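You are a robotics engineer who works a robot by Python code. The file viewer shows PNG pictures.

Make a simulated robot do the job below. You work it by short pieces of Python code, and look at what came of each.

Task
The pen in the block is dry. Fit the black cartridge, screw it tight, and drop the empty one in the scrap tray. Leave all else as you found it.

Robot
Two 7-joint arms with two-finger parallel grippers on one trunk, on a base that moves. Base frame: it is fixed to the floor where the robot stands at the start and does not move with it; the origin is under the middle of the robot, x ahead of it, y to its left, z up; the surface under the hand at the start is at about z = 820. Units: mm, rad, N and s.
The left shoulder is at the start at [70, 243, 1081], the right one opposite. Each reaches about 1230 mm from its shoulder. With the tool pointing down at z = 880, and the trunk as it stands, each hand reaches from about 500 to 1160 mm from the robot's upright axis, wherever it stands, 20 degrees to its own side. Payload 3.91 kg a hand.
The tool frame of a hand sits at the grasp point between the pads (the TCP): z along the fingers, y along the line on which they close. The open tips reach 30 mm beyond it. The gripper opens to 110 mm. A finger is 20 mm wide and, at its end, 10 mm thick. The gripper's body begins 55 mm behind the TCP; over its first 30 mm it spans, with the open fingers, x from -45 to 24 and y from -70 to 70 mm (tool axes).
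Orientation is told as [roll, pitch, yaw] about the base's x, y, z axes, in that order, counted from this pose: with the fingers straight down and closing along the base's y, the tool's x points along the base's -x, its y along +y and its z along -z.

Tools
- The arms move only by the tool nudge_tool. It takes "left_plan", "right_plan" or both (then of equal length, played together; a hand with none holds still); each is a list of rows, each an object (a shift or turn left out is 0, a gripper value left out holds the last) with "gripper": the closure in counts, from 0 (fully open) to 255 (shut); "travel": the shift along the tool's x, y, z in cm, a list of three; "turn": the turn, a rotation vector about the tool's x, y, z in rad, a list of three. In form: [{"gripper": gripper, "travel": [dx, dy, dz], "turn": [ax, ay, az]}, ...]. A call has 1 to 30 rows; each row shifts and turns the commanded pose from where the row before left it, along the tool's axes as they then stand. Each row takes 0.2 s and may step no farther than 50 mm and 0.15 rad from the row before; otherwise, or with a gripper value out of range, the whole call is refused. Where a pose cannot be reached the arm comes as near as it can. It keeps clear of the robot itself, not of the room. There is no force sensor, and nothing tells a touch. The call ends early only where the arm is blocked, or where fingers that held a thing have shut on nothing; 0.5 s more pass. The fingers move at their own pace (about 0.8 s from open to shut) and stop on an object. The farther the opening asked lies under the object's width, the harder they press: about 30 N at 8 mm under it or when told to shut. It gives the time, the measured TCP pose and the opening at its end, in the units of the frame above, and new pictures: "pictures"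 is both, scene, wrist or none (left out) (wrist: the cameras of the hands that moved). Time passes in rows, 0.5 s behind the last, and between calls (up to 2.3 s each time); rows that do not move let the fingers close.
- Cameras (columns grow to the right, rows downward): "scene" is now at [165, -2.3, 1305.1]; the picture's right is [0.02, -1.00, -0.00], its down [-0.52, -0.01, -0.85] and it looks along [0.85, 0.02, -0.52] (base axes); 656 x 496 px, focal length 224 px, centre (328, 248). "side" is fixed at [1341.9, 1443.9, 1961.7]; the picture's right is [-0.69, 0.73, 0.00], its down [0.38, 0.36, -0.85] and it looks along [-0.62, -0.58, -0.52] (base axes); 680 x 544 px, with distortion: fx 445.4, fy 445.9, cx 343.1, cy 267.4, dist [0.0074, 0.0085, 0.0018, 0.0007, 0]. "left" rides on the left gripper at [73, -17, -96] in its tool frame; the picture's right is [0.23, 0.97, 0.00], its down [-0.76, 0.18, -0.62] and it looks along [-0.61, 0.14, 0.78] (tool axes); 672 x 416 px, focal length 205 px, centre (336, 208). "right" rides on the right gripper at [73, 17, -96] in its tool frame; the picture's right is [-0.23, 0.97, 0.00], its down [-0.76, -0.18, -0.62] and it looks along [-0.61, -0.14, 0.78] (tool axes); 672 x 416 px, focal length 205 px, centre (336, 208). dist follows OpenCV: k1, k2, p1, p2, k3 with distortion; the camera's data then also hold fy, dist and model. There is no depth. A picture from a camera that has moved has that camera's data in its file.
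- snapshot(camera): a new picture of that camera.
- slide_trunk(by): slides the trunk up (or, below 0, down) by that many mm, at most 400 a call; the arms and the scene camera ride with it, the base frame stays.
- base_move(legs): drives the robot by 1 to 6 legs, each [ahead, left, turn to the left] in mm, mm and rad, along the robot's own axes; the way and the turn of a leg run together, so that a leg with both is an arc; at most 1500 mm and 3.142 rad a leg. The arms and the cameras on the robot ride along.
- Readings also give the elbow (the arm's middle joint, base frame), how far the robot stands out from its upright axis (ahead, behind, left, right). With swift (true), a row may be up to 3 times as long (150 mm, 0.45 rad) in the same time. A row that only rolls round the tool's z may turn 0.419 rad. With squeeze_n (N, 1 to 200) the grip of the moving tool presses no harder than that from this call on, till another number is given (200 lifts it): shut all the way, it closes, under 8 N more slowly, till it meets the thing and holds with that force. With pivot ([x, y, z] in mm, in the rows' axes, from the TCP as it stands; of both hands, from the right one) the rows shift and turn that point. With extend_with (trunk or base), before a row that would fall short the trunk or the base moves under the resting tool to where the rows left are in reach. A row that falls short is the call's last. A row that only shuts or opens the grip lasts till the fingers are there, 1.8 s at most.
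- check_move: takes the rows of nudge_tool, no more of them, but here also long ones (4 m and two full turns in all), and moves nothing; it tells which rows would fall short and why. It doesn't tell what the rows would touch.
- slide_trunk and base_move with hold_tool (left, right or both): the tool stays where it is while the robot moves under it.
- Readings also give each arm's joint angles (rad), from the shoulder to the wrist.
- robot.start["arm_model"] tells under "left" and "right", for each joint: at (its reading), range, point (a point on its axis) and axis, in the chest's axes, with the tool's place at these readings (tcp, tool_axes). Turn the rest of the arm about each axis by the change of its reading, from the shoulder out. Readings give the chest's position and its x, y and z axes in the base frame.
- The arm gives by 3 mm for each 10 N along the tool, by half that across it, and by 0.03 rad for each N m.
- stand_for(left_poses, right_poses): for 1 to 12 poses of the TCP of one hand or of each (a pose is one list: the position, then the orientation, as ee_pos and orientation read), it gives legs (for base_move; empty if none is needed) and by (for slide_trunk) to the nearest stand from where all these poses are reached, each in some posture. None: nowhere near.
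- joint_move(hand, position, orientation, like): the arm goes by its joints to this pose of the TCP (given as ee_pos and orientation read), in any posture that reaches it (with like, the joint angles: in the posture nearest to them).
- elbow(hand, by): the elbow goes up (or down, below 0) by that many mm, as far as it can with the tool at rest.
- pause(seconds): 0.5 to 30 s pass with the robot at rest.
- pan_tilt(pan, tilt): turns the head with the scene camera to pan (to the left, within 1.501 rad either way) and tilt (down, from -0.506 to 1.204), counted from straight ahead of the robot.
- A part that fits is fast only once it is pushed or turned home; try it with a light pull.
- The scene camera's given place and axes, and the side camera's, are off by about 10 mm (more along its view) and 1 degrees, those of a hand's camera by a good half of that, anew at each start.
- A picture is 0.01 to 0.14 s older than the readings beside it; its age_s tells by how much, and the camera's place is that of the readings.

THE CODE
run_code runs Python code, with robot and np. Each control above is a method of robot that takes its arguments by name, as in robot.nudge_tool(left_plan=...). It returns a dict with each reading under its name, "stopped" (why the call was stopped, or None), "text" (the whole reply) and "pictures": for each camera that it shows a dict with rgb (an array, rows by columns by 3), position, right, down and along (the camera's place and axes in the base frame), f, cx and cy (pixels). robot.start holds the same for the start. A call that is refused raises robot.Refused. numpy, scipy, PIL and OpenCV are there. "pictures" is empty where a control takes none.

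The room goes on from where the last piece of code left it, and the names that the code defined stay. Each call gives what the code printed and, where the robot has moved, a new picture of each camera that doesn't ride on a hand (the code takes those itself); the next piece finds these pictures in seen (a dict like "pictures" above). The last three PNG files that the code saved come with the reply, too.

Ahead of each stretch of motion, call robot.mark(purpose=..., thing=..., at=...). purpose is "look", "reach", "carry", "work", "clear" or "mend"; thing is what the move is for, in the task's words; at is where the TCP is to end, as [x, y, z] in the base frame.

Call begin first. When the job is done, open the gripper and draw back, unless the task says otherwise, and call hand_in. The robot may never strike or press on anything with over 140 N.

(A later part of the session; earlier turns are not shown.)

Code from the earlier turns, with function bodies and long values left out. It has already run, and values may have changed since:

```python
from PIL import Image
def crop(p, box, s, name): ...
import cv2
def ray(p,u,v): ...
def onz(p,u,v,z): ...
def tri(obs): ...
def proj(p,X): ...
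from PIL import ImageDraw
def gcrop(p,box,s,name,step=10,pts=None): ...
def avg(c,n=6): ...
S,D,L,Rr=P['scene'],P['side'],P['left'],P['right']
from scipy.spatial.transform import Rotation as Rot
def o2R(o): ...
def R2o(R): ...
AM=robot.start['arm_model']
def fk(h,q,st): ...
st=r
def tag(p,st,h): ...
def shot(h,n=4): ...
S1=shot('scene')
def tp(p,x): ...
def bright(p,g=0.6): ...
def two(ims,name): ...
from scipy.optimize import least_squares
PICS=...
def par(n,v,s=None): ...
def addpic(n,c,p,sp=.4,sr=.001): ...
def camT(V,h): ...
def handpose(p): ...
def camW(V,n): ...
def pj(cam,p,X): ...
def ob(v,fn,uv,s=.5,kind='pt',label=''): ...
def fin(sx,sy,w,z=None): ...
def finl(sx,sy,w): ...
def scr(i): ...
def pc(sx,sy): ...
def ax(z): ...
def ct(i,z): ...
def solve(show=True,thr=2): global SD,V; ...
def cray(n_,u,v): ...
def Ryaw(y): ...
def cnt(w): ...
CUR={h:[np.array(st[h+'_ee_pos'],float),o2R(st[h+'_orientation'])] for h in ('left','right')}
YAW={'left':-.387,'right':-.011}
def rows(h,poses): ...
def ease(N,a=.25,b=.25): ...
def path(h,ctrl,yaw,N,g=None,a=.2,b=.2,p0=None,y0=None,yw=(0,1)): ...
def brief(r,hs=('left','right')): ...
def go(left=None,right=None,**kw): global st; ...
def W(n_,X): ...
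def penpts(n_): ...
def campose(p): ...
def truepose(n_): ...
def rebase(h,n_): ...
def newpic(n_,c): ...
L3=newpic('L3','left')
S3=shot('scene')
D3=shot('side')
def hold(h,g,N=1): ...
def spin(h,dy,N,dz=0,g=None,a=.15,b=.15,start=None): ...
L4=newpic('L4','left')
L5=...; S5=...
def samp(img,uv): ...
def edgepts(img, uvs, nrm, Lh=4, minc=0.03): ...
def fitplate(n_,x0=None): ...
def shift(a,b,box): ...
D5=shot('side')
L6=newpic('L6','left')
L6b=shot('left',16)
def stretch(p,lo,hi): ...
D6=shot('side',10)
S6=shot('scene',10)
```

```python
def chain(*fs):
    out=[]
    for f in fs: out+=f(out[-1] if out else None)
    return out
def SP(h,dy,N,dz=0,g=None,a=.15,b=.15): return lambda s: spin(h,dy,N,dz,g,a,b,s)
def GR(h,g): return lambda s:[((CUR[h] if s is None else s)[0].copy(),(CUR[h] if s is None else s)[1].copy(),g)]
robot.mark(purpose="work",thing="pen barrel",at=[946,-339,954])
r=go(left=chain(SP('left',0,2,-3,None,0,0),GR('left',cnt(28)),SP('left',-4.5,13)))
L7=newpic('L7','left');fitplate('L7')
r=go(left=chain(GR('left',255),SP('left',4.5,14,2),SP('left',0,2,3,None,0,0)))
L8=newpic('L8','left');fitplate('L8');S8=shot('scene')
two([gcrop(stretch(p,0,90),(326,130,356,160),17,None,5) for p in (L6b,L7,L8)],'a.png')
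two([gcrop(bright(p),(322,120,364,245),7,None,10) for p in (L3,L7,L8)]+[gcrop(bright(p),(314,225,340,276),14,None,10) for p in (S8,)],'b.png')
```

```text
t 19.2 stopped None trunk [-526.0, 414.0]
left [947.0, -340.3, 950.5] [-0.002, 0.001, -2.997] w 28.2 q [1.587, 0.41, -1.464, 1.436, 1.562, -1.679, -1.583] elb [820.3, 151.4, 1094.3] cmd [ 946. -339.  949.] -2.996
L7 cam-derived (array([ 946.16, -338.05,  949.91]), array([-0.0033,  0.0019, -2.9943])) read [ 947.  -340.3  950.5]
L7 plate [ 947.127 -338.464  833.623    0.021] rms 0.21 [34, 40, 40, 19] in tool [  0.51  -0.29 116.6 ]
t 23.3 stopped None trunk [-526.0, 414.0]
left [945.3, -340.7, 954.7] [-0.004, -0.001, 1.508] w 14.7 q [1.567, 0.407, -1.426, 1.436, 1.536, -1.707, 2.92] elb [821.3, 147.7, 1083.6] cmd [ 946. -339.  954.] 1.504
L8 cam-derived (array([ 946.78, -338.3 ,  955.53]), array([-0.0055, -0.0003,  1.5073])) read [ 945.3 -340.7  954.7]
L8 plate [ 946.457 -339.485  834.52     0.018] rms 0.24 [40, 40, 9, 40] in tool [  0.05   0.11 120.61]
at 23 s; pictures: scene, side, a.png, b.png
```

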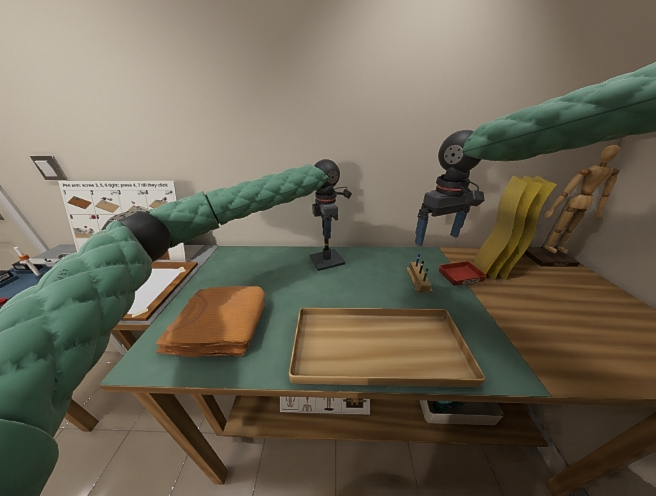

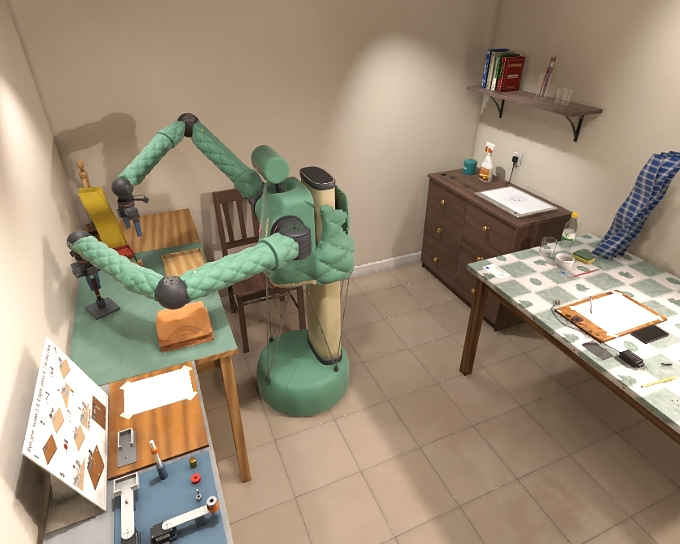

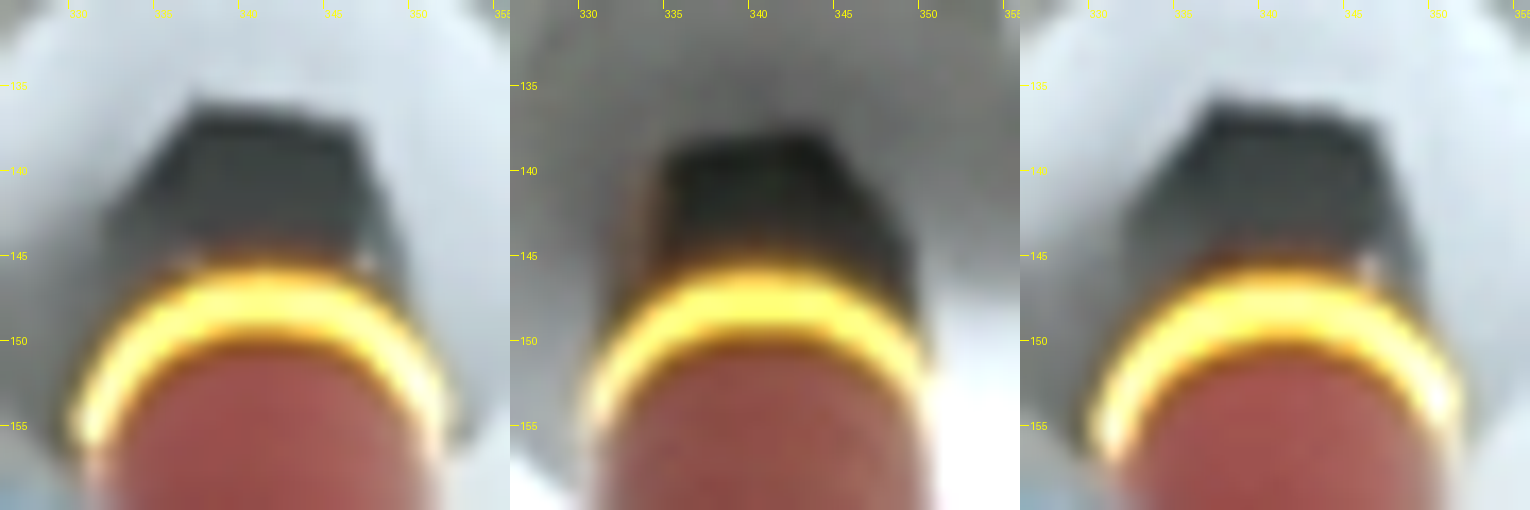

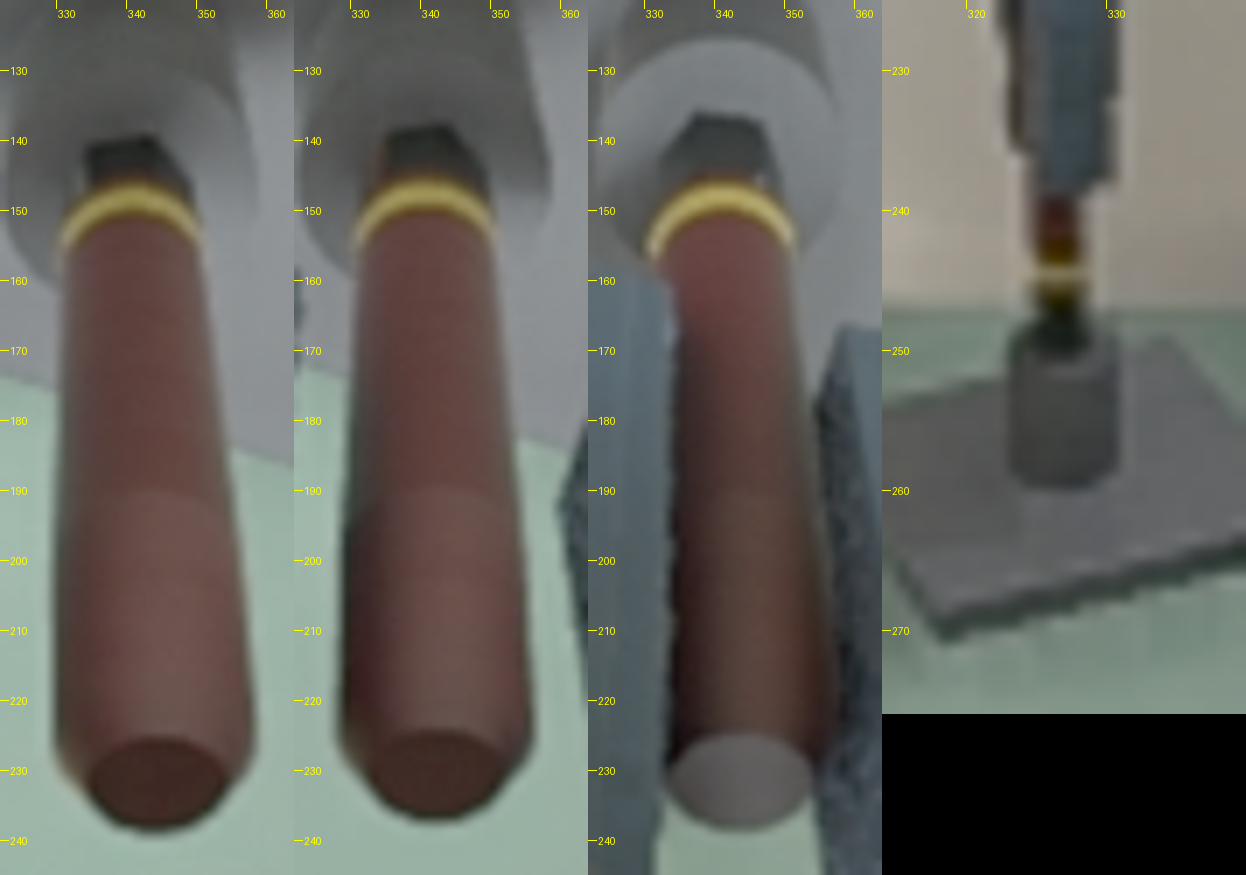

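```python
CUR['right']=[np.array([666.6,-552.2,1041.7]),o2R([-.003,.003,-.011])]
tgt=[856,-503,925]
robot.mark(purpose="reach",thing="empty cartridge",at=tgt)
r=go(right=path('right',[[800,-520,1020],tgt],-.38,9,cnt(30),.25,.3))
R2=newpic('R2','right')
gcrop(R2,(0,0,672,416),2,'a.png',50,penpts('R2'))
c=W('R2',[*V['pen'],885]).round().astype(int);print(c)
zs=[W('R2',[*V['pen'],z]) for z in (867.6,880,890,900)]
two([gcrop(bright(R2),(c[0]-45,c[1]-35,c[0]+45,c[1]+35),8,None,10,zs),gcrop(stretch(R2,0,110),(c[0]-45,c[1]-35,c[0]+45,c[1]+35),8,None,10)],'b.png')
```

```text
t 25.9 stopped None trunk [-526.0, 414.0]
right [850.5, -505.3, 935.2] [0.002, -0.005, -0.364] w 30.8 q [-1.141, 2.546, 1.042, 1.609, 1.915, -1.286, 0.85] elb [395.2, -692.4, 1259.1] cmd [ 856. -503.  925.] -0.38
R2 cam-derived (array([ 849.43, -505.84,  936.04]), array([ 0.0014, -0.0035, -0.3631])) read [ 850.5 -505.3  935.2]
[583 154]
at 26 s; pictures: scene, side, a.png, b.png
```

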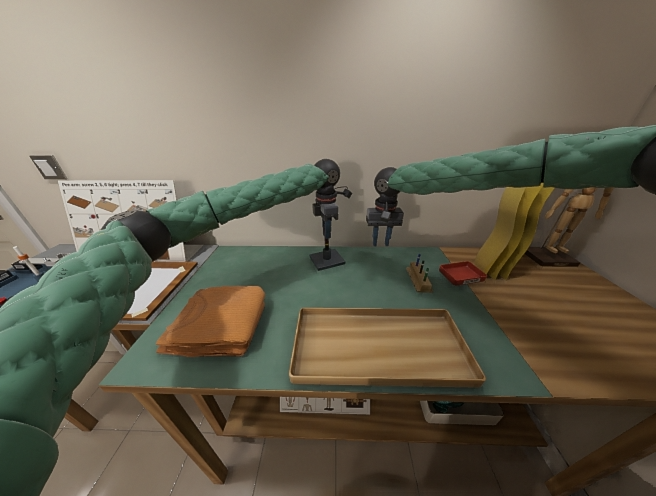

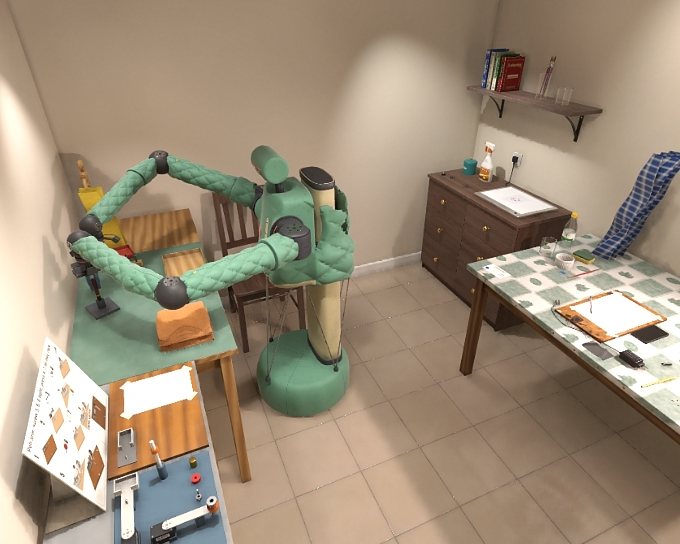

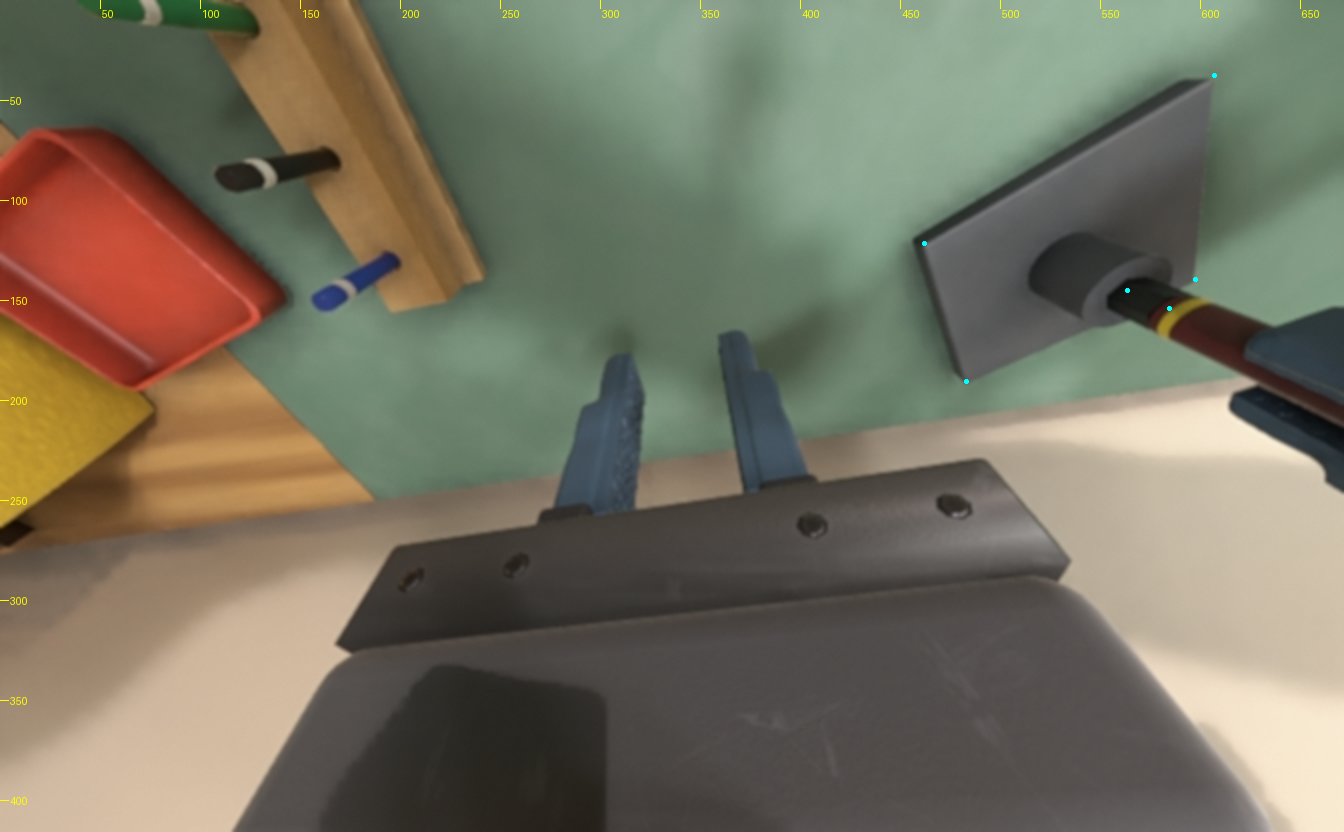

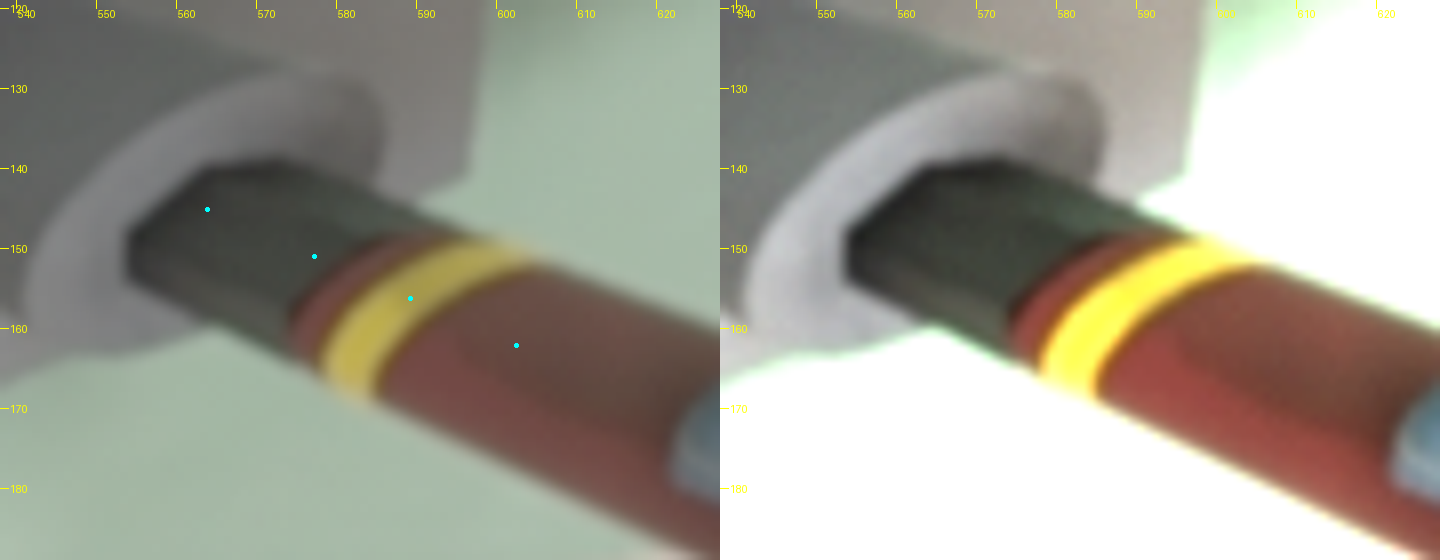

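```python
print(st['text'])
R2b=shot('right',12);print(campose(R2b))
t_,o_=campose(R2b);R2b['tcp']=t_;R2b['R']=o2R(o_)
addpic('R2b','right',R2b,.8,.0015);V['pic_R2b']=np.zeros(6)
def rectify(n_,X,w,z0,z1,s=16,f=None):
    # picture resampled on the upright plane through X that faces the camera
    cam=camW(V,n_);p=PICS[n_][1];X=np.array([X[0],X[1],0.]);d=X-cam[0];d[2]=0;d/=np.linalg.norm(d);e=np.array([d[1],-d[0],0])
    a=(np.arange(int(2*w*s))+.5)/s-w;z=z1-(np.arange(int((z1-z0)*s))+.5)/s
    G=X+a[None,:,None]*e+z[:,None,None]*np.array([0,0,1.]);uv=pj(cam,p,G)
    rgb=(f(p) if f else p)['rgb']
    im=Image.fromarray(cv2.remap(rgb,(uv[...,0]-.5).astype(np.float32),(uv[...,1]-.5).astype(np.float32),cv2.INTER_CUBIC));dr=ImageDraw.Draw(im)
    for zz in range(int(z0//5+1)*5,int(z1),5): y=(z1-zz)*s;dr.line([(0,y),(10,y)],fill=(255,255,0));dr.text((12,y-5),str(zz),fill=(255,255,0))
    for aa in range(-int(w//5)*5,int(w)+1,5): x=(aa+w)*s;dr.line([(x,0),(x,10)],fill=(255,255,0));dr.text((x+2,10),str(aa),fill=(255,255,0));dr.line([(x,im.height-10),(x,im.height)],fill=(255,255,0))
    print(n_,'elev',np.degrees(np.arctan2(cam[0][2]-(z0+z1)/2,np.linalg.norm((X-cam[0])[:2]))).round(1),'right is',e.round(2))
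    return im
two([rectify('L0',V['pen'],18,850,910,14,lambda p:bright(p,.5)),rectify('R2b',V['pen'],18,850,910,14,lambda p:bright(p,.5)),rectify('R2b',V['pen'],18,850,910,14,lambda p:stretch(p,5,60))],'a.png')
```

```text
t: 25.9
left_ee_pos: [945.3, -340.6, 954.8]
left_orientation: [-0.004, -0.001, 1.508]
left_grip_width: 14.7
left_joint angles: [1.569, 0.407, -1.424, 1.44, 1.536, -1.707, 2.923]
left_elbow: [822.5, 148.3, 1086.3]
right_ee_pos: [850.5, -505.3, 935.2]
right_orientation: [0.002, -0.005, -0.364]
right_grip_width: 30.8
right_joint angles: [-1.141, 2.546, 1.042, 1.609, 1.915, -1.286, 0.85]
right_elbow: [395.2, -692.4, 1259.1]
right hand out of reach, approached as far as the arm can: row 8 (row 8: joint 1, 2 at its end (1 is at the shoulder); short by 5.0 mm and 0.0 rad)
right joints allow a turn about the tool's z of: [2.094, -3.84]
trunk travel left (down, up): [-526.0, 414.0]
robot x, y, heading: [121.5, -26.9, -0.383]
stands out: [944.0, 270.0, 510.0, 619.0]
chest position: [134.5, -30.3, 1081.3]
chest axes: [[0.9263, -0.3766, -0.0115], [0.3766, 0.9264, 0.001], [0.0103, -0.0053, 0.9999]]
head pan, tilt: [0.016, 0.538]
(array([ 849.43, -505.84,  936.04]), array([ 0.0014, -0.0035, -0.3631]))
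L0 elev 34.4 right is [-0.86 -0.51  0.  ]
R2b elev 37.5 right is [ 0.6 -0.8  0. ]
R2b elev 37.5 right is [ 0.6 -0.8  0. ]
at 26 s; pictures: a.png
```

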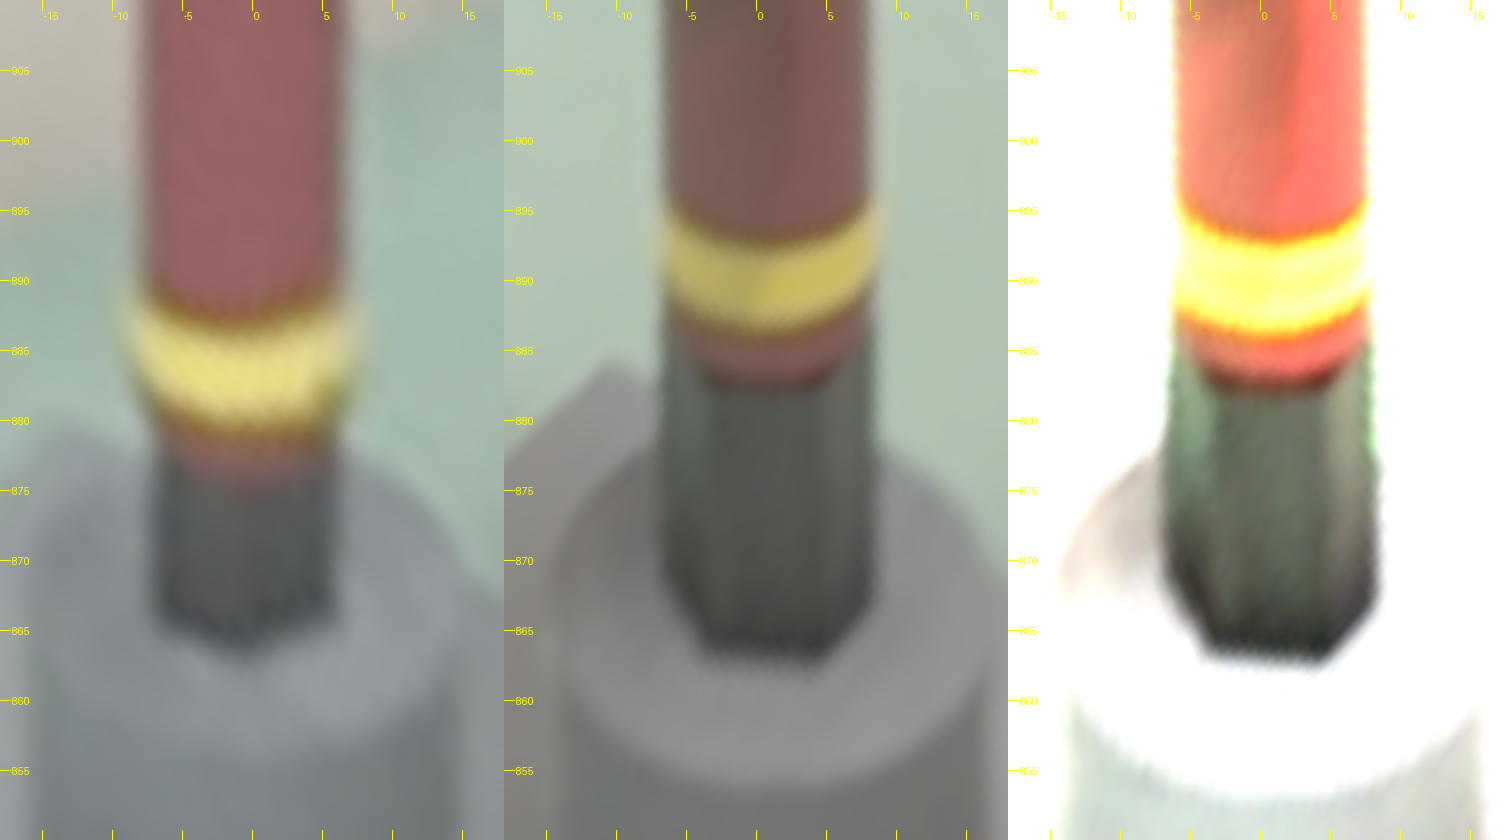

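```python
def rpic(n_,h='right',k=8):
    p=shot(h,k);addpic(n_,h,p,.5,.0012);V['pic_'+n_]=np.zeros(6);return p
robot.mark(purpose="work",thing="pen barrel",at=[946,-339,954])
r=go(left=chain(SP('left',0,2,-4.5,None,0,0),GR('left',cnt(28)),SP('left',-4.5,13)))
L9=newpic('L9','left');fitplate('L9');R3=rpic('R3')
r=go(left=chain(GR('left',255),SP('left',4.5,14,4.5)))
L10=newpic('L10','left');fitplate('L10');R4=rpic('R4')
two([rectify(k,V['pen'],16,850,910,14,lambda p:bright(p,.5)) for k in ('R2b','R3','R4')],'a.png')
two([rectify(k,V['pen'],12,865,905,20,lambda p:stretch(p,5,70)) for k in ('R2b','R3','R4')],'b.png')
two([gcrop(stretch(p,0,90),(326,130,356,160),17,None,5) for p in (L8,L9,L10)],'c.png')
```

```text
t 29.7 stopped None trunk [-526.0, 414.0]
left [946.8, -340.2, 950.5] [0.0, 0.004, -2.993] w 27.8 q [1.576, 0.41, -1.45, 1.442, 1.548, -1.688, -1.578] elb [820.2, 149.4, 1093.6] cmd [ 946.  -339.   949.5] -2.996
L9 cam-derived (array([ 947.26, -338.08,  951.93]), array([-0.0011,  0.0035, -2.9937])) read [ 946.8 -340.2  950.5]
L9 plate [ 947.727 -338.585  833.711    0.022] rms 0.21 [35, 40, 40, 20] in tool [  0.32  -0.42 117.5 ]
t 33.6 stopped None trunk [-526.0, 414.0]
left [945.1, -340.6, 956.2] [0.002, 0.0, 1.511] w 14.8 q [1.567, 0.407, -1.426, 1.438, 1.538, -1.707, 2.925] elb [820.3, 147.3, 1087.7] cmd [ 946. -339.  954.] 1.504
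L10 cam-derived (array([ 946.43, -338.61,  955.08]), array([-0.0011, -0.0013,  1.5104])) read [ 945.1 -340.6  956.2]
L10 plate [ 945.68  -339.571  834.72     0.019] rms 0.28 [40, 40, 9, 39] in tool [  0.02  -0.06 120.91]
R2b elev 37.5 right is [ 0.6 -0.8  0. ]
R3 elev 37.6 right is [ 0.6 -0.8  0. ]
R4 elev 37.5 right is [ 0.6 -0.8  0. ]
R2b elev 36.6 right is [ 0.6 -0.8  0. ]
R3 elev 36.7 right is [ 0.6 -0.8  0. ]
R4 elev 36.6 right is [ 0.6 -0.8  0. ]
at 34 s; pictures: scene, side, a.png, b.png, c.png
```

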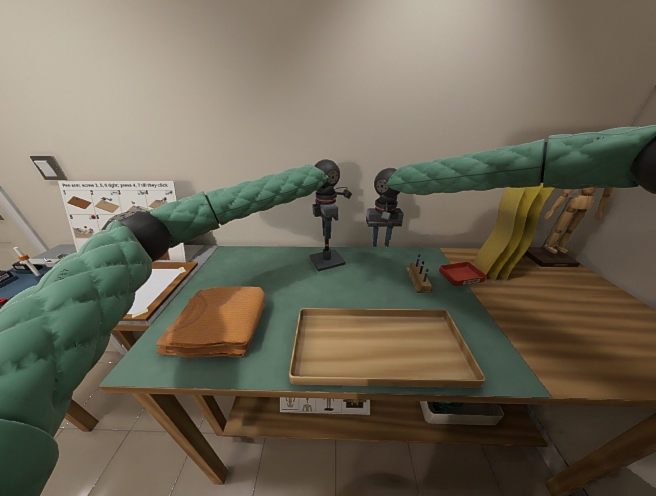

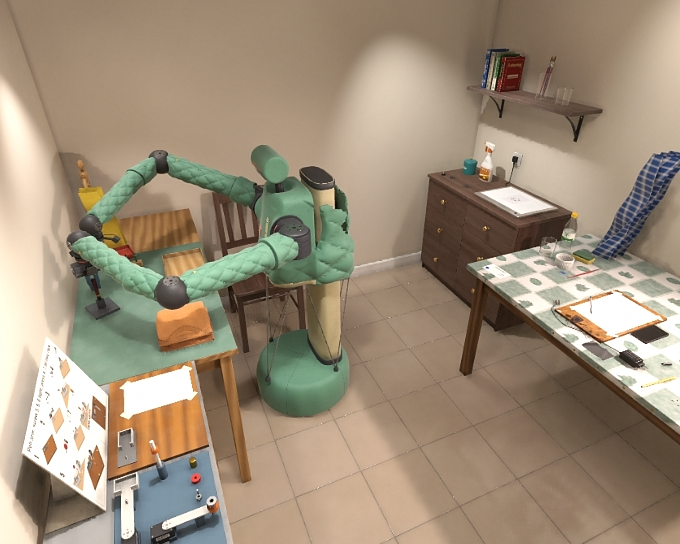

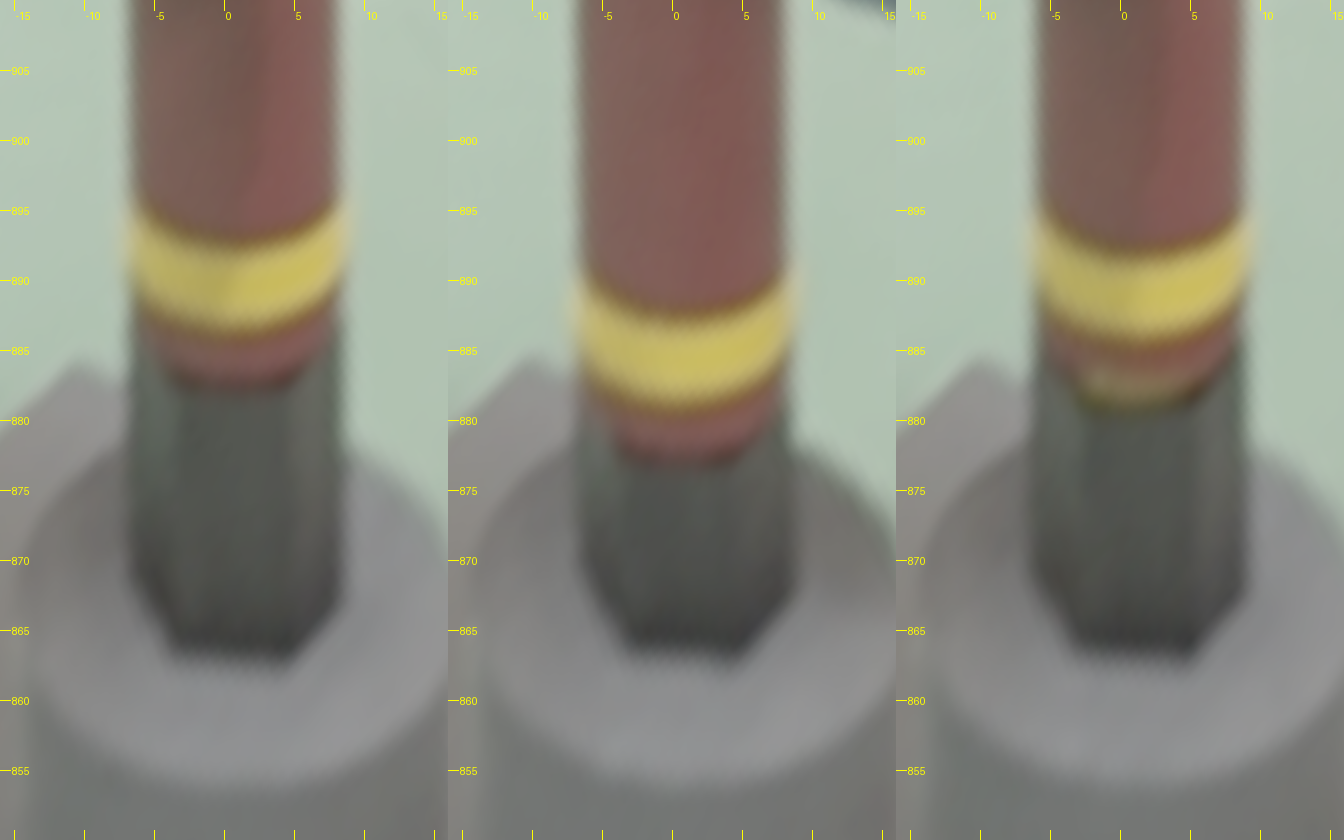

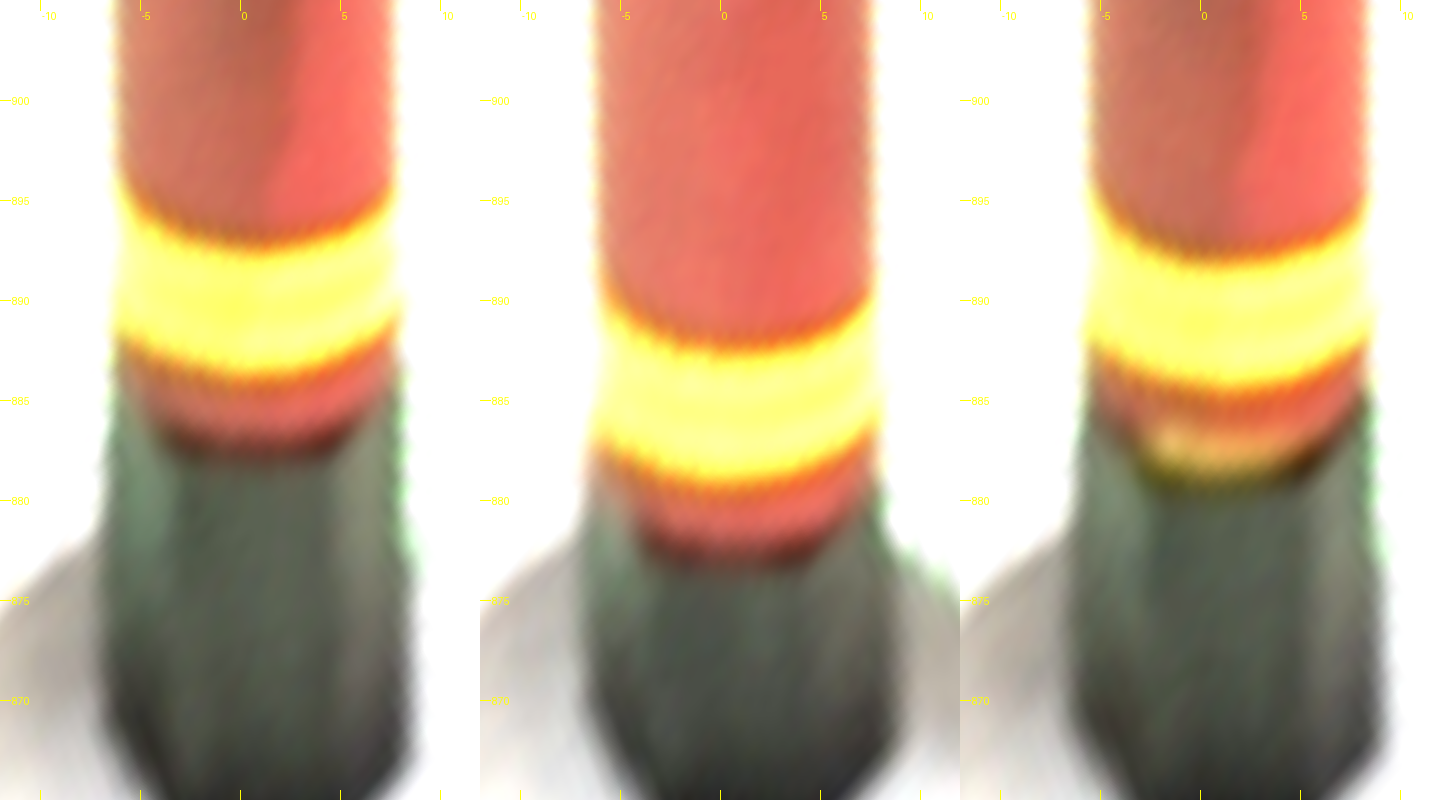

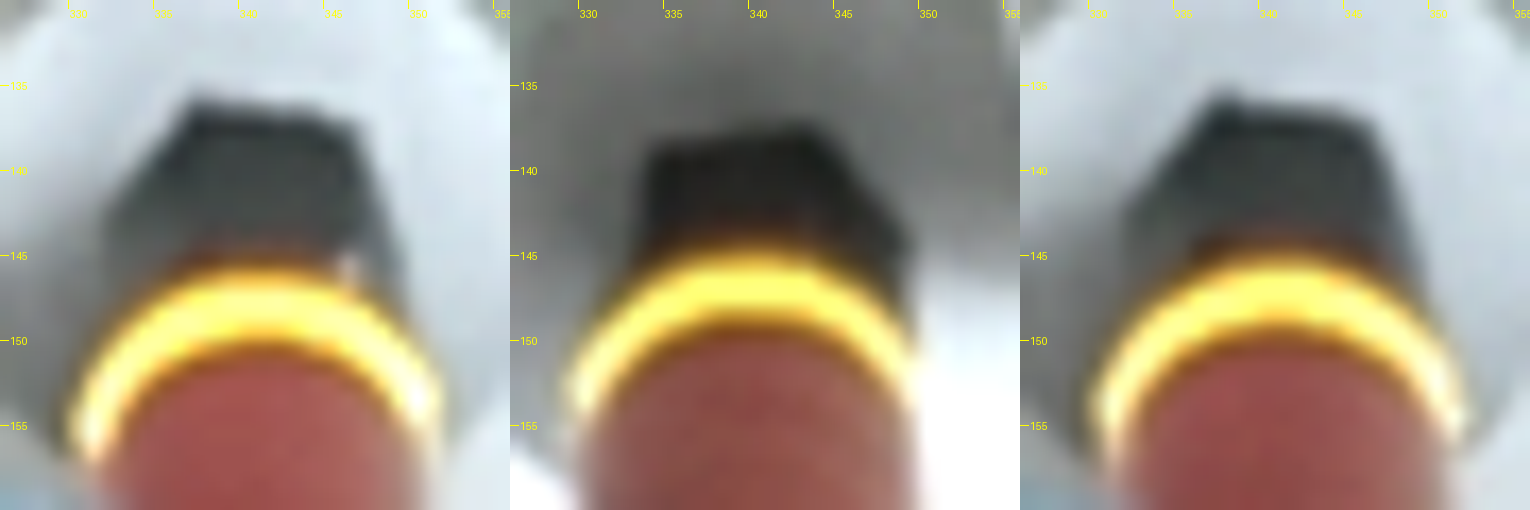

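```python
robot.mark(purpose="work",thing="pen barrel",at=[946,-339,954])
r=go(left=chain(SP('left',0,2,-4,None,0,0),GR('left',cnt(28)),SP('left',-4.5,13)))
L11=newpic('L11','left');fitplate('L11');R5=rpic('R5')
r=go(left=chain(GR('left',255),SP('left',4.5,14,4.5)))
L12=newpic('L12','left');fitplate('L12');R6=rpic('R6')
two([rectify(k,V['pen'],14,850,910,13,lambda p:bright(p,.5)) for k in ('R3','R4','R5','R6')],'a.png')
```

```text
t 37.3 stopped None trunk [-526.0, 414.0]
left [947.8, -340.2, 951.1] [0.001, 0.002, -2.995] w 27.9 q [1.581, 0.41, -1.45, 1.438, 1.553, -1.689, -1.581] elb [820.7, 153.0, 1092.6] cmd [ 946. -339.  950.] -2.996
L11 cam-derived (array([ 947.92, -338.73,  950.5 ]), array([-0.002 ,  0.0009, -2.9965])) read [ 947.8 -340.2  951.1]
L11 plate [ 948.044 -339.184  833.1      0.02 ] rms 0.18 [34, 40, 40, 19] in tool [  0.02  -0.29 117.69]
t 40.9 stopped None trunk [-526.0, 414.0]
left [945.1, -338.8, 955.9] [-0.005, -0.001, 1.519] w 14.7 q [1.573, 0.408, -1.433, 1.442, 1.539, -1.703, 2.934] elb [821.4, 148.3, 1086.9] cmd [ 946.  -339.   954.5] 1.504
L12 cam-derived (array([ 946.11, -339.22,  956.18]), array([-0.0072, -0.0041,  1.5136])) read [ 945.1 -338.8  955.9]
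L12 plate [ 946.177 -339.596  834.99     0.019] rms 0.26 [40, 40, 10, 39] in tool [  0.77  -0.02 121.  ]
R3 elev 37.6 right is [ 0.6 -0.8  0. ]
R4 elev 37.5 right is [ 0.6 -0.8  0. ]
R5 elev 37.5 right is [ 0.6 -0.8  0. ]
R6 elev 37.6 right is [ 0.6 -0.8  0. ]
at 41 s; pictures: scene, side, a.png
```

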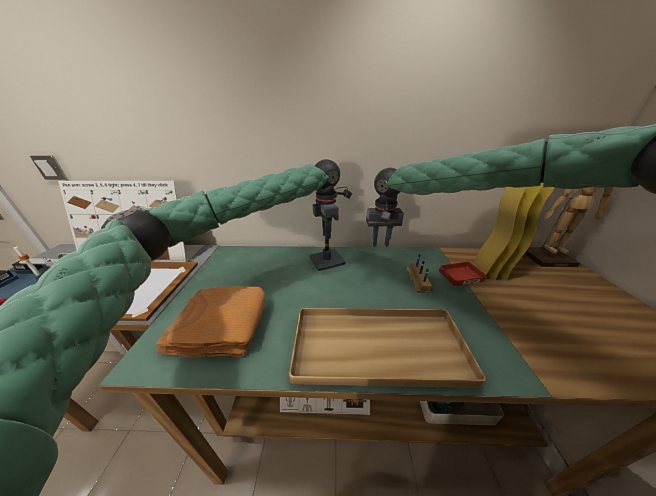

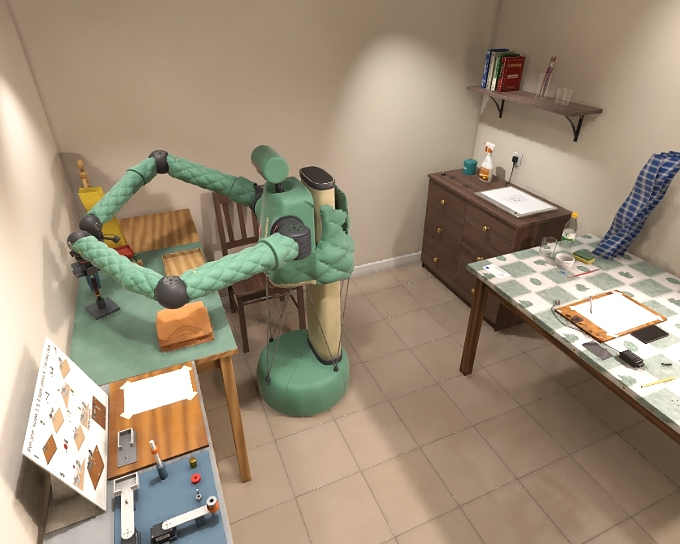

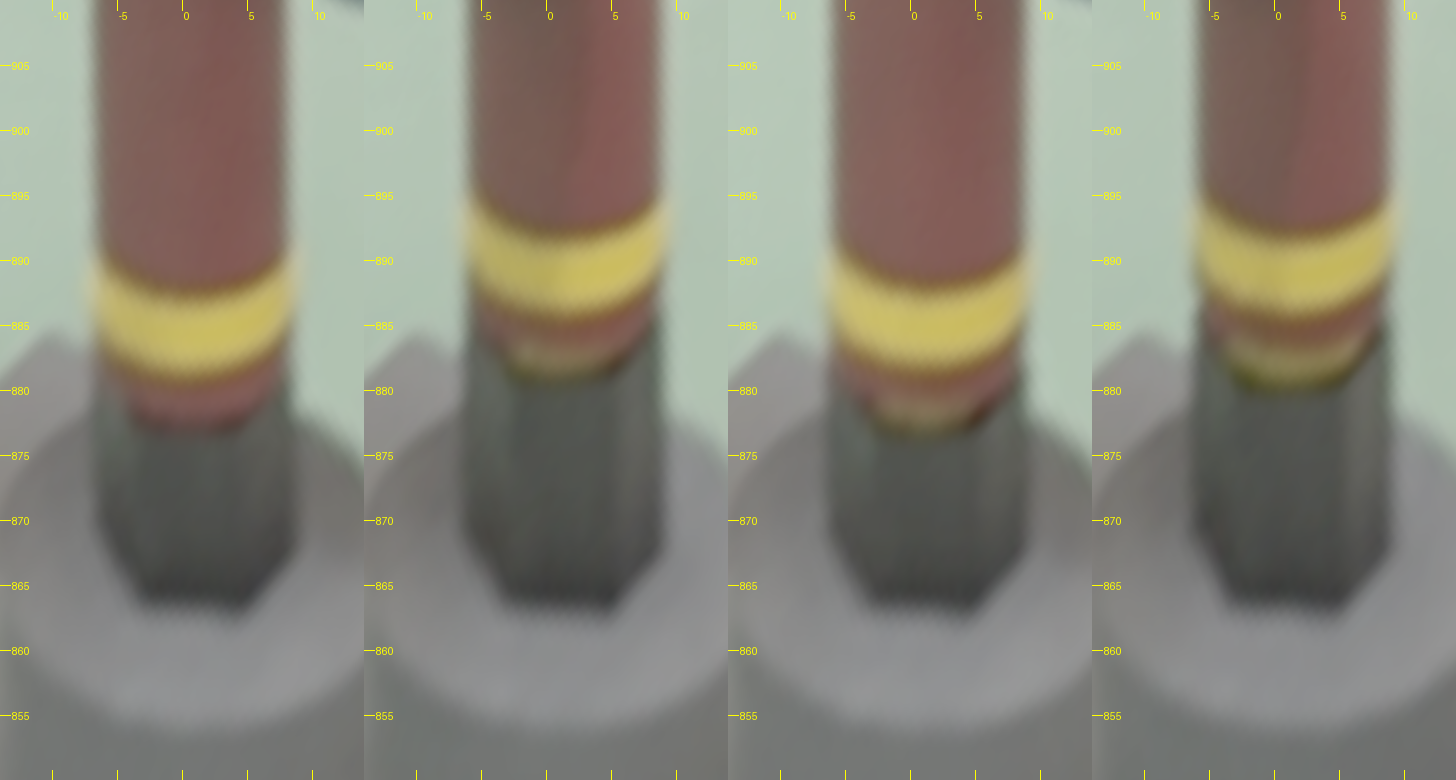

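```python
robot.mark(purpose="work",thing="pen barrel",at=[946,-339,955])
r=go(left=chain(SP('left',0,2,-3.8,None,0,0),GR('left',cnt(28)),SP('left',-4.5,13)))
L13=newpic('L13','left');fitplate('L13');R7=rpic('R7')
r=go(left=chain(GR('left',255),SP('left',4.5,14,4.5)))
L14=newpic('L14','left');fitplate('L14');R8=rpic('R8')
two([rectify(k,V['pen'],14,850,910,13,lambda p:bright(p,.5)) for k in ('R5','R6','R7','R8')],'a.png')
```

```text
t 44.7 stopped None trunk [-526.0, 414.0]
left [946.9, -340.5, 953.4] [-0.001, 0.0, -2.991] w 28.3 q [1.58, 0.41, -1.45, 1.44, 1.553, -1.688, -1.578] elb [821.4, 149.2, 1092.8] cmd [ 946.  -339.   950.7] -2.996
L13 cam-derived (array([ 945.8 , -338.37,  952.64]), array([ 0.0004, -0.0005, -2.9939])) read [ 946.9 -340.5  953.4]
L13 plate [ 947.123 -338.657  833.593    0.021] rms 0.17 [35, 40, 40, 19] in tool [  0.89  -0.64 119.41]
t 48.6 stopped None trunk [-526.0, 414.0]
left [946.3, -339.7, 956.8] [-0.001, 0.004, 1.51] w 14.7 q [1.576, 0.41, -1.433, 1.442, 1.548, -1.7, 2.927] elb [821.7, 149.4, 1089.1] cmd [ 946.  -339.   955.2] 1.504
L14 cam-derived (array([ 946.61, -337.76,  957.04]), array([-0.0009,  0.0034,  1.5101])) read [ 946.3 -339.7  956.8]
L14 plate [ 946.783 -339.239  834.667    0.018] rms 0.27 [40, 40, 10, 39] in tool [  0.02  -0.24 122.24]
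R5 elev 37.5 right is [ 0.6 -0.8  0. ]
R6 elev 37.6 right is [ 0.6 -0.8  0. ]
R7 elev 37.6 right is [ 0.6 -0.8  0. ]
R8 elev 37.6 right is [ 0.6 -0.8  0. ]
at 49 s; pictures: scene, side, a.png
```

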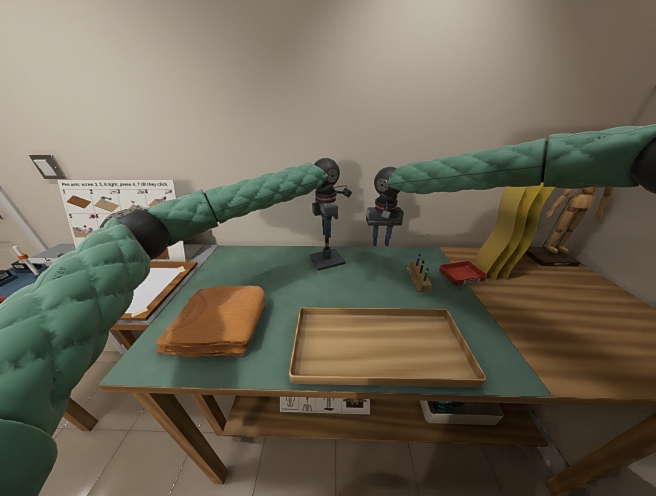

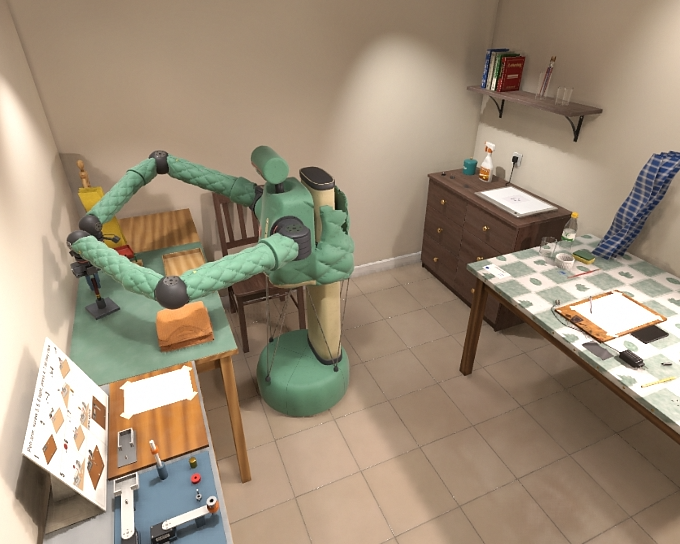

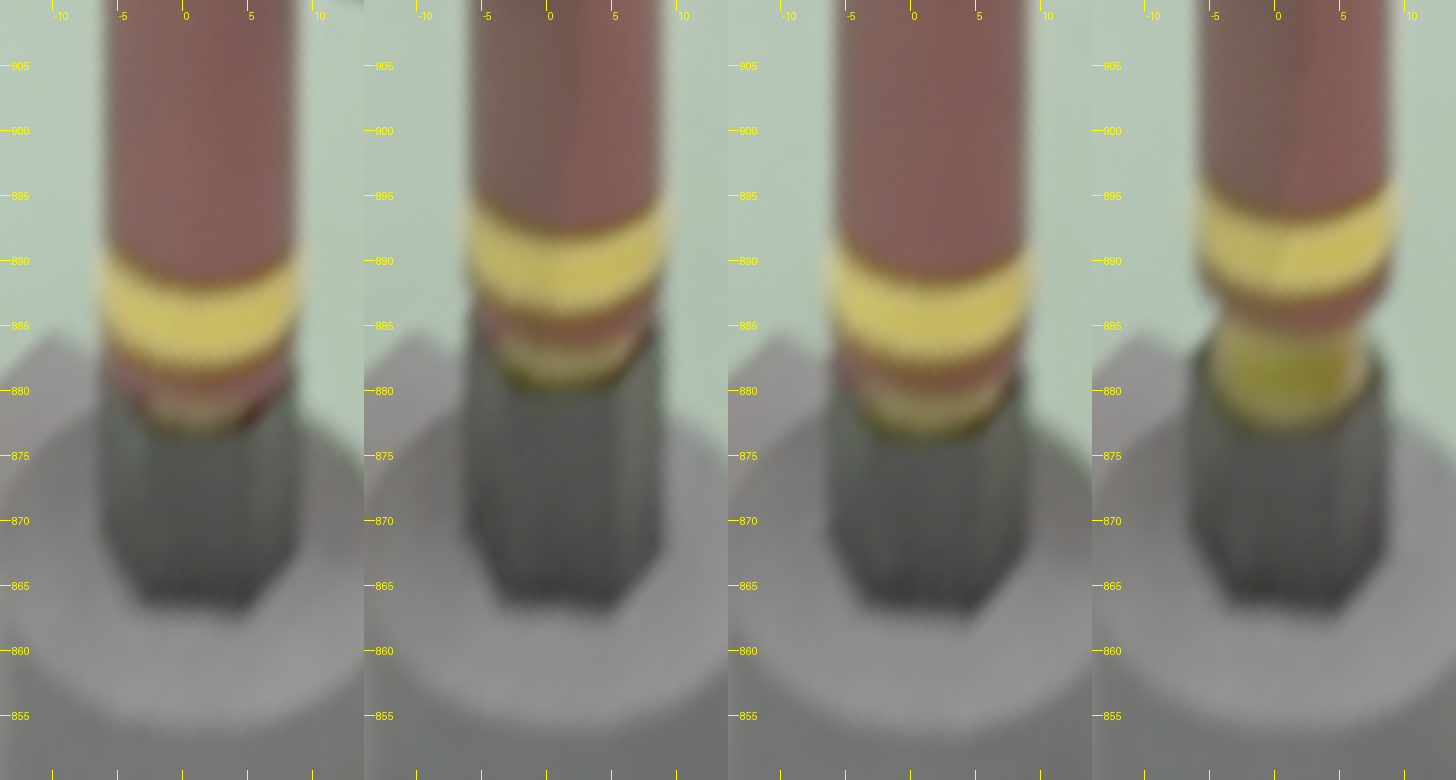

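```python
print(st['text'])
ps=[handpose(PICS[k][1]) for k in ('R3','R4','R5','R6','R7','R8')]
CUR['right']=[np.mean([p[0] for p in ps],0),Rot.from_matrix([p[1] for p in ps]).mean().as_matrix()];YAW['right']=R2o(CUR['right'][1])[2]
print(CUR['right'][0],R2o(CUR['right'][1]))
for y in (-.38,0.2):
    B=path('right',[[880,-450,1000],[946,-339,1010],[946,-339,950]],y,12)
    print(robot.check_move(right_plan=rows('right',B))['text'])
def Rtilt(az,e): return o2R([0,-(np.pi/2-e),az])
print(Rtilt(-.96,.55).round(2))
def ik(h,p,R,q0,elb=None,w=.05):
    rg=np.array(AM[h]['range']);q0=np.clip(q0,rg[:,0]+1e-3,rg[:,1]-1e-3)
    def res(q):
        a,b,pts=fk(h,q,st);o=[(a-p)/10,Rot.from_matrix(b@R.T).as_rotvec()*50,w*(q-q0)]
        if elb is not None:o.append([(pts[3][2]-elb)/100])
        return np.concatenate(o)
    so=least_squares(res,q0,bounds=(rg[:,0],rg[:,1]));a,b,pts=fk(h,so.x,st)
    return so.x,np.linalg.norm(a-p),pts[3]
q=np.array(st['right_joint angles'])
for e in (1400,1350,1300,1250,1200,1150,1100,1050,1000):
    for q0 in (q,np.array([1.9,.5,-1.9,1.5,1.9,-1.3,.8])):
        o=[ik('right',np.array(P_),Ryaw(-.38),q0,e) for P_ in ([850,-505,935],[946,-339,950])]
        print(e,*[(x[0].round(2).tolist(),round(x[1]),round(x[2][2])) for x in o])
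```

```text
t: 48.6
left_ee_pos: [946.3, -339.7, 956.8]
left_orientation: [-0.001, 0.004, 1.51]
left_grip_width: 14.7
left_joint angles: [1.576, 0.41, -1.433, 1.442, 1.548, -1.7, 2.927]
left_elbow: [821.7, 149.4, 1089.1]
right_ee_pos: [850.0, -505.6, 935.7]
right_orientation: [0.002, -0.005, -0.364]
right_grip_width: 30.8
right_joint angles: [-1.14, 2.546, 1.04, 1.609, 1.916, -1.286, 0.85]
right_elbow: [391.4, -694.9, 1258.0]
left joints allow a turn about the tool's z of: [5.76, 0.0]
trunk travel left (down, up): [-526.0, 414.0]
robot x, y, heading: [121.4, -26.9, -0.383]
stands out: [944.0, 270.0, 511.0, 619.0]
chest position: [135.2, -30.0, 1080.0]
chest axes: [[0.9263, -0.3767, -0.0117], [0.3767, 0.9263, 0.0009], [0.0105, -0.0052, 0.9999]]
head pan, tilt: [0.016, 0.538]
[ 850.04694182 -505.41365153  935.94136621] [ 0.00179992 -0.00405771 -0.36382444]
right hand would fall short: row 2, 3, 4, 5, 6, 7, 8, 9, 10, 11 (row 2: joint 1, 2 at its end (1 is at the shoulder); short by 17.0 mm and 0.0 rad; the last pose is in reach with the trunk moved by -300.0 mm; with extend_with the robot looks for a place from which the rows are in reach)
right hand would fall short: row 2, 3, 4, 5, 6, 7, 8, 9, 10, 11 (row 2: joint 1, 2 at its end (1 is at the shoulder); short by 17.0 mm and 0.035 rad; the last pose is in reach with the trunk moved by -300.0 mm; with extend_with the robot looks for a place from which the rows are in reach)
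[[-0.3   0.82  0.49]
 [ 0.43  0.57 -0.7 ]
 [-0.85 -0.   -0.52]]
1400 ([-1.13, 2.57, 0.99, 1.59, 1.95, -1.26, 0.84], 2, 1264) ([-1.15, 2.57, 1.16, 1.71, 1.89, -1.26, 1.02], 134, 1259)
1400 ([2.24, 0.37, -2.57, 1.58, 2.33, -1.0, 0.65], 0, 1375) ([2.22, 0.04, -2.57, 1.38, 2.58, -1.01, 0.67], 0, 1381)
1350 ([-1.13, 2.57, 1.0, 1.58, 1.95, -1.26, 0.84], 1, 1263) ([-1.15, 2.57, 1.16, 1.71, 1.89, -1.26, 1.02], 134, 1259)
1350 ([2.19, 0.43, -2.46, 1.58, 2.22, -1.06, 0.71], 0, 1350) ([2.14, 0.13, -2.41, 1.38, 2.38, -1.08, 0.78], 0, 1350)
1300 ([-1.13, 2.57, 1.0, 1.58, 1.95, -1.27, 0.84], 1, 1262) ([-1.15, 2.57, 1.16, 1.71, 1.89, -1.26, 1.02], 134, 1259)
1300 ([2.09, 0.52, -2.28, 1.58, 2.05, -1.18, 0.79], 0, 1300) ([2.04, 0.23, -2.2, 1.38, 2.15, -1.2, 0.89], 0, 1300)
1250 ([-1.15, 2.56, 1.03, 1.58, 1.93, -1.28, 0.84], 0, 1254) ([-1.15, 2.57, 1.16, 1.71, 1.89, -1.26, 1.02], 134, 1259)
1250 ([1.98, 0.59, -2.1, 1.58, 1.92, -1.29, 0.85], 0, 1250) ([1.93, 0.29, -2.02, 1.38, 1.98, -1.32, 0.96], 0, 1250)
1200 ([-1.15, 2.56, 1.03, 1.58, 1.93, -1.28, 0.84], 0, 1254) ([-1.15, 2.57, 1.16, 1.71, 1.89, -1.26, 1.02], 134, 1259)
1200 ([1.86, 0.63, -1.91, 1.58, 1.81, -1.4, 0.88], 0, 1200) ([1.82, 0.33, -1.84, 1.38, 1.84, -1.43, 1.0], 0, 1200)
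1150 ([-1.15, 2.56, 1.03, 1.58, 1.93, -1.28, 0.84], 0, 1254) ([-1.15, 2.57, 1.16, 1.71, 1.89, -1.26, 1.02], 134, 1259)
1150 ([1.74, 0.66, -1.73, 1.58, 1.7, -1.51, 0.9], 0, 1150) ([1.71, 0.35, -1.67, 1.38, 1.71, -1.54, 1.02], 0, 1150)
1100 ([-1.15, 2.56, 1.03, 1.58, 1.93, -1.28, 0.84], 0, 1254) ([-1.15, 2.57, 1.16, 1.71, 1.89, -1.26, 1.02], 134, 1259)
1100 ([1.61, 0.67, -1.54, 1.58, 1.6, -1.62, 0.91], 0, 1100) ([1.6, 0.35, -1.5, 1.38, 1.59, -1.65, 1.03], 0, 1100)
1050 ([-1.15, 2.56, 1.03, 1.58, 1.93, -1.28, 0.84], 0, 1254) ([-1.15, 2.57, 1.16, 1.71, 1.89, -1.26, 1.02], 134, 1259)
1050 ([1.49, 0.65, -1.36, 1.58, 1.5, -1.73, 0.91], 0, 1050) ([1.5, 0.33, -1.34, 1.38, 1.46, -1.76, 1.02], 0, 1050)
1000 ([-1.15, 2.56, 1.03, 1.58, 1.93, -1.28, 0.84], 1, 1254) ([-1.15, 2.57, 1.16, 1.71, 1.89, -1.26, 1.02], 134, 1259)
1000 ([1.36, 0.62, -1.18, 1.58, 1.4, -1.84, 0.89], 0, 1000) ([1.39, 0.3, -1.17, 1.38, 1.32, -1.87, 1.0], 0, 1000)
at 49 s; pictures: scene, side
```

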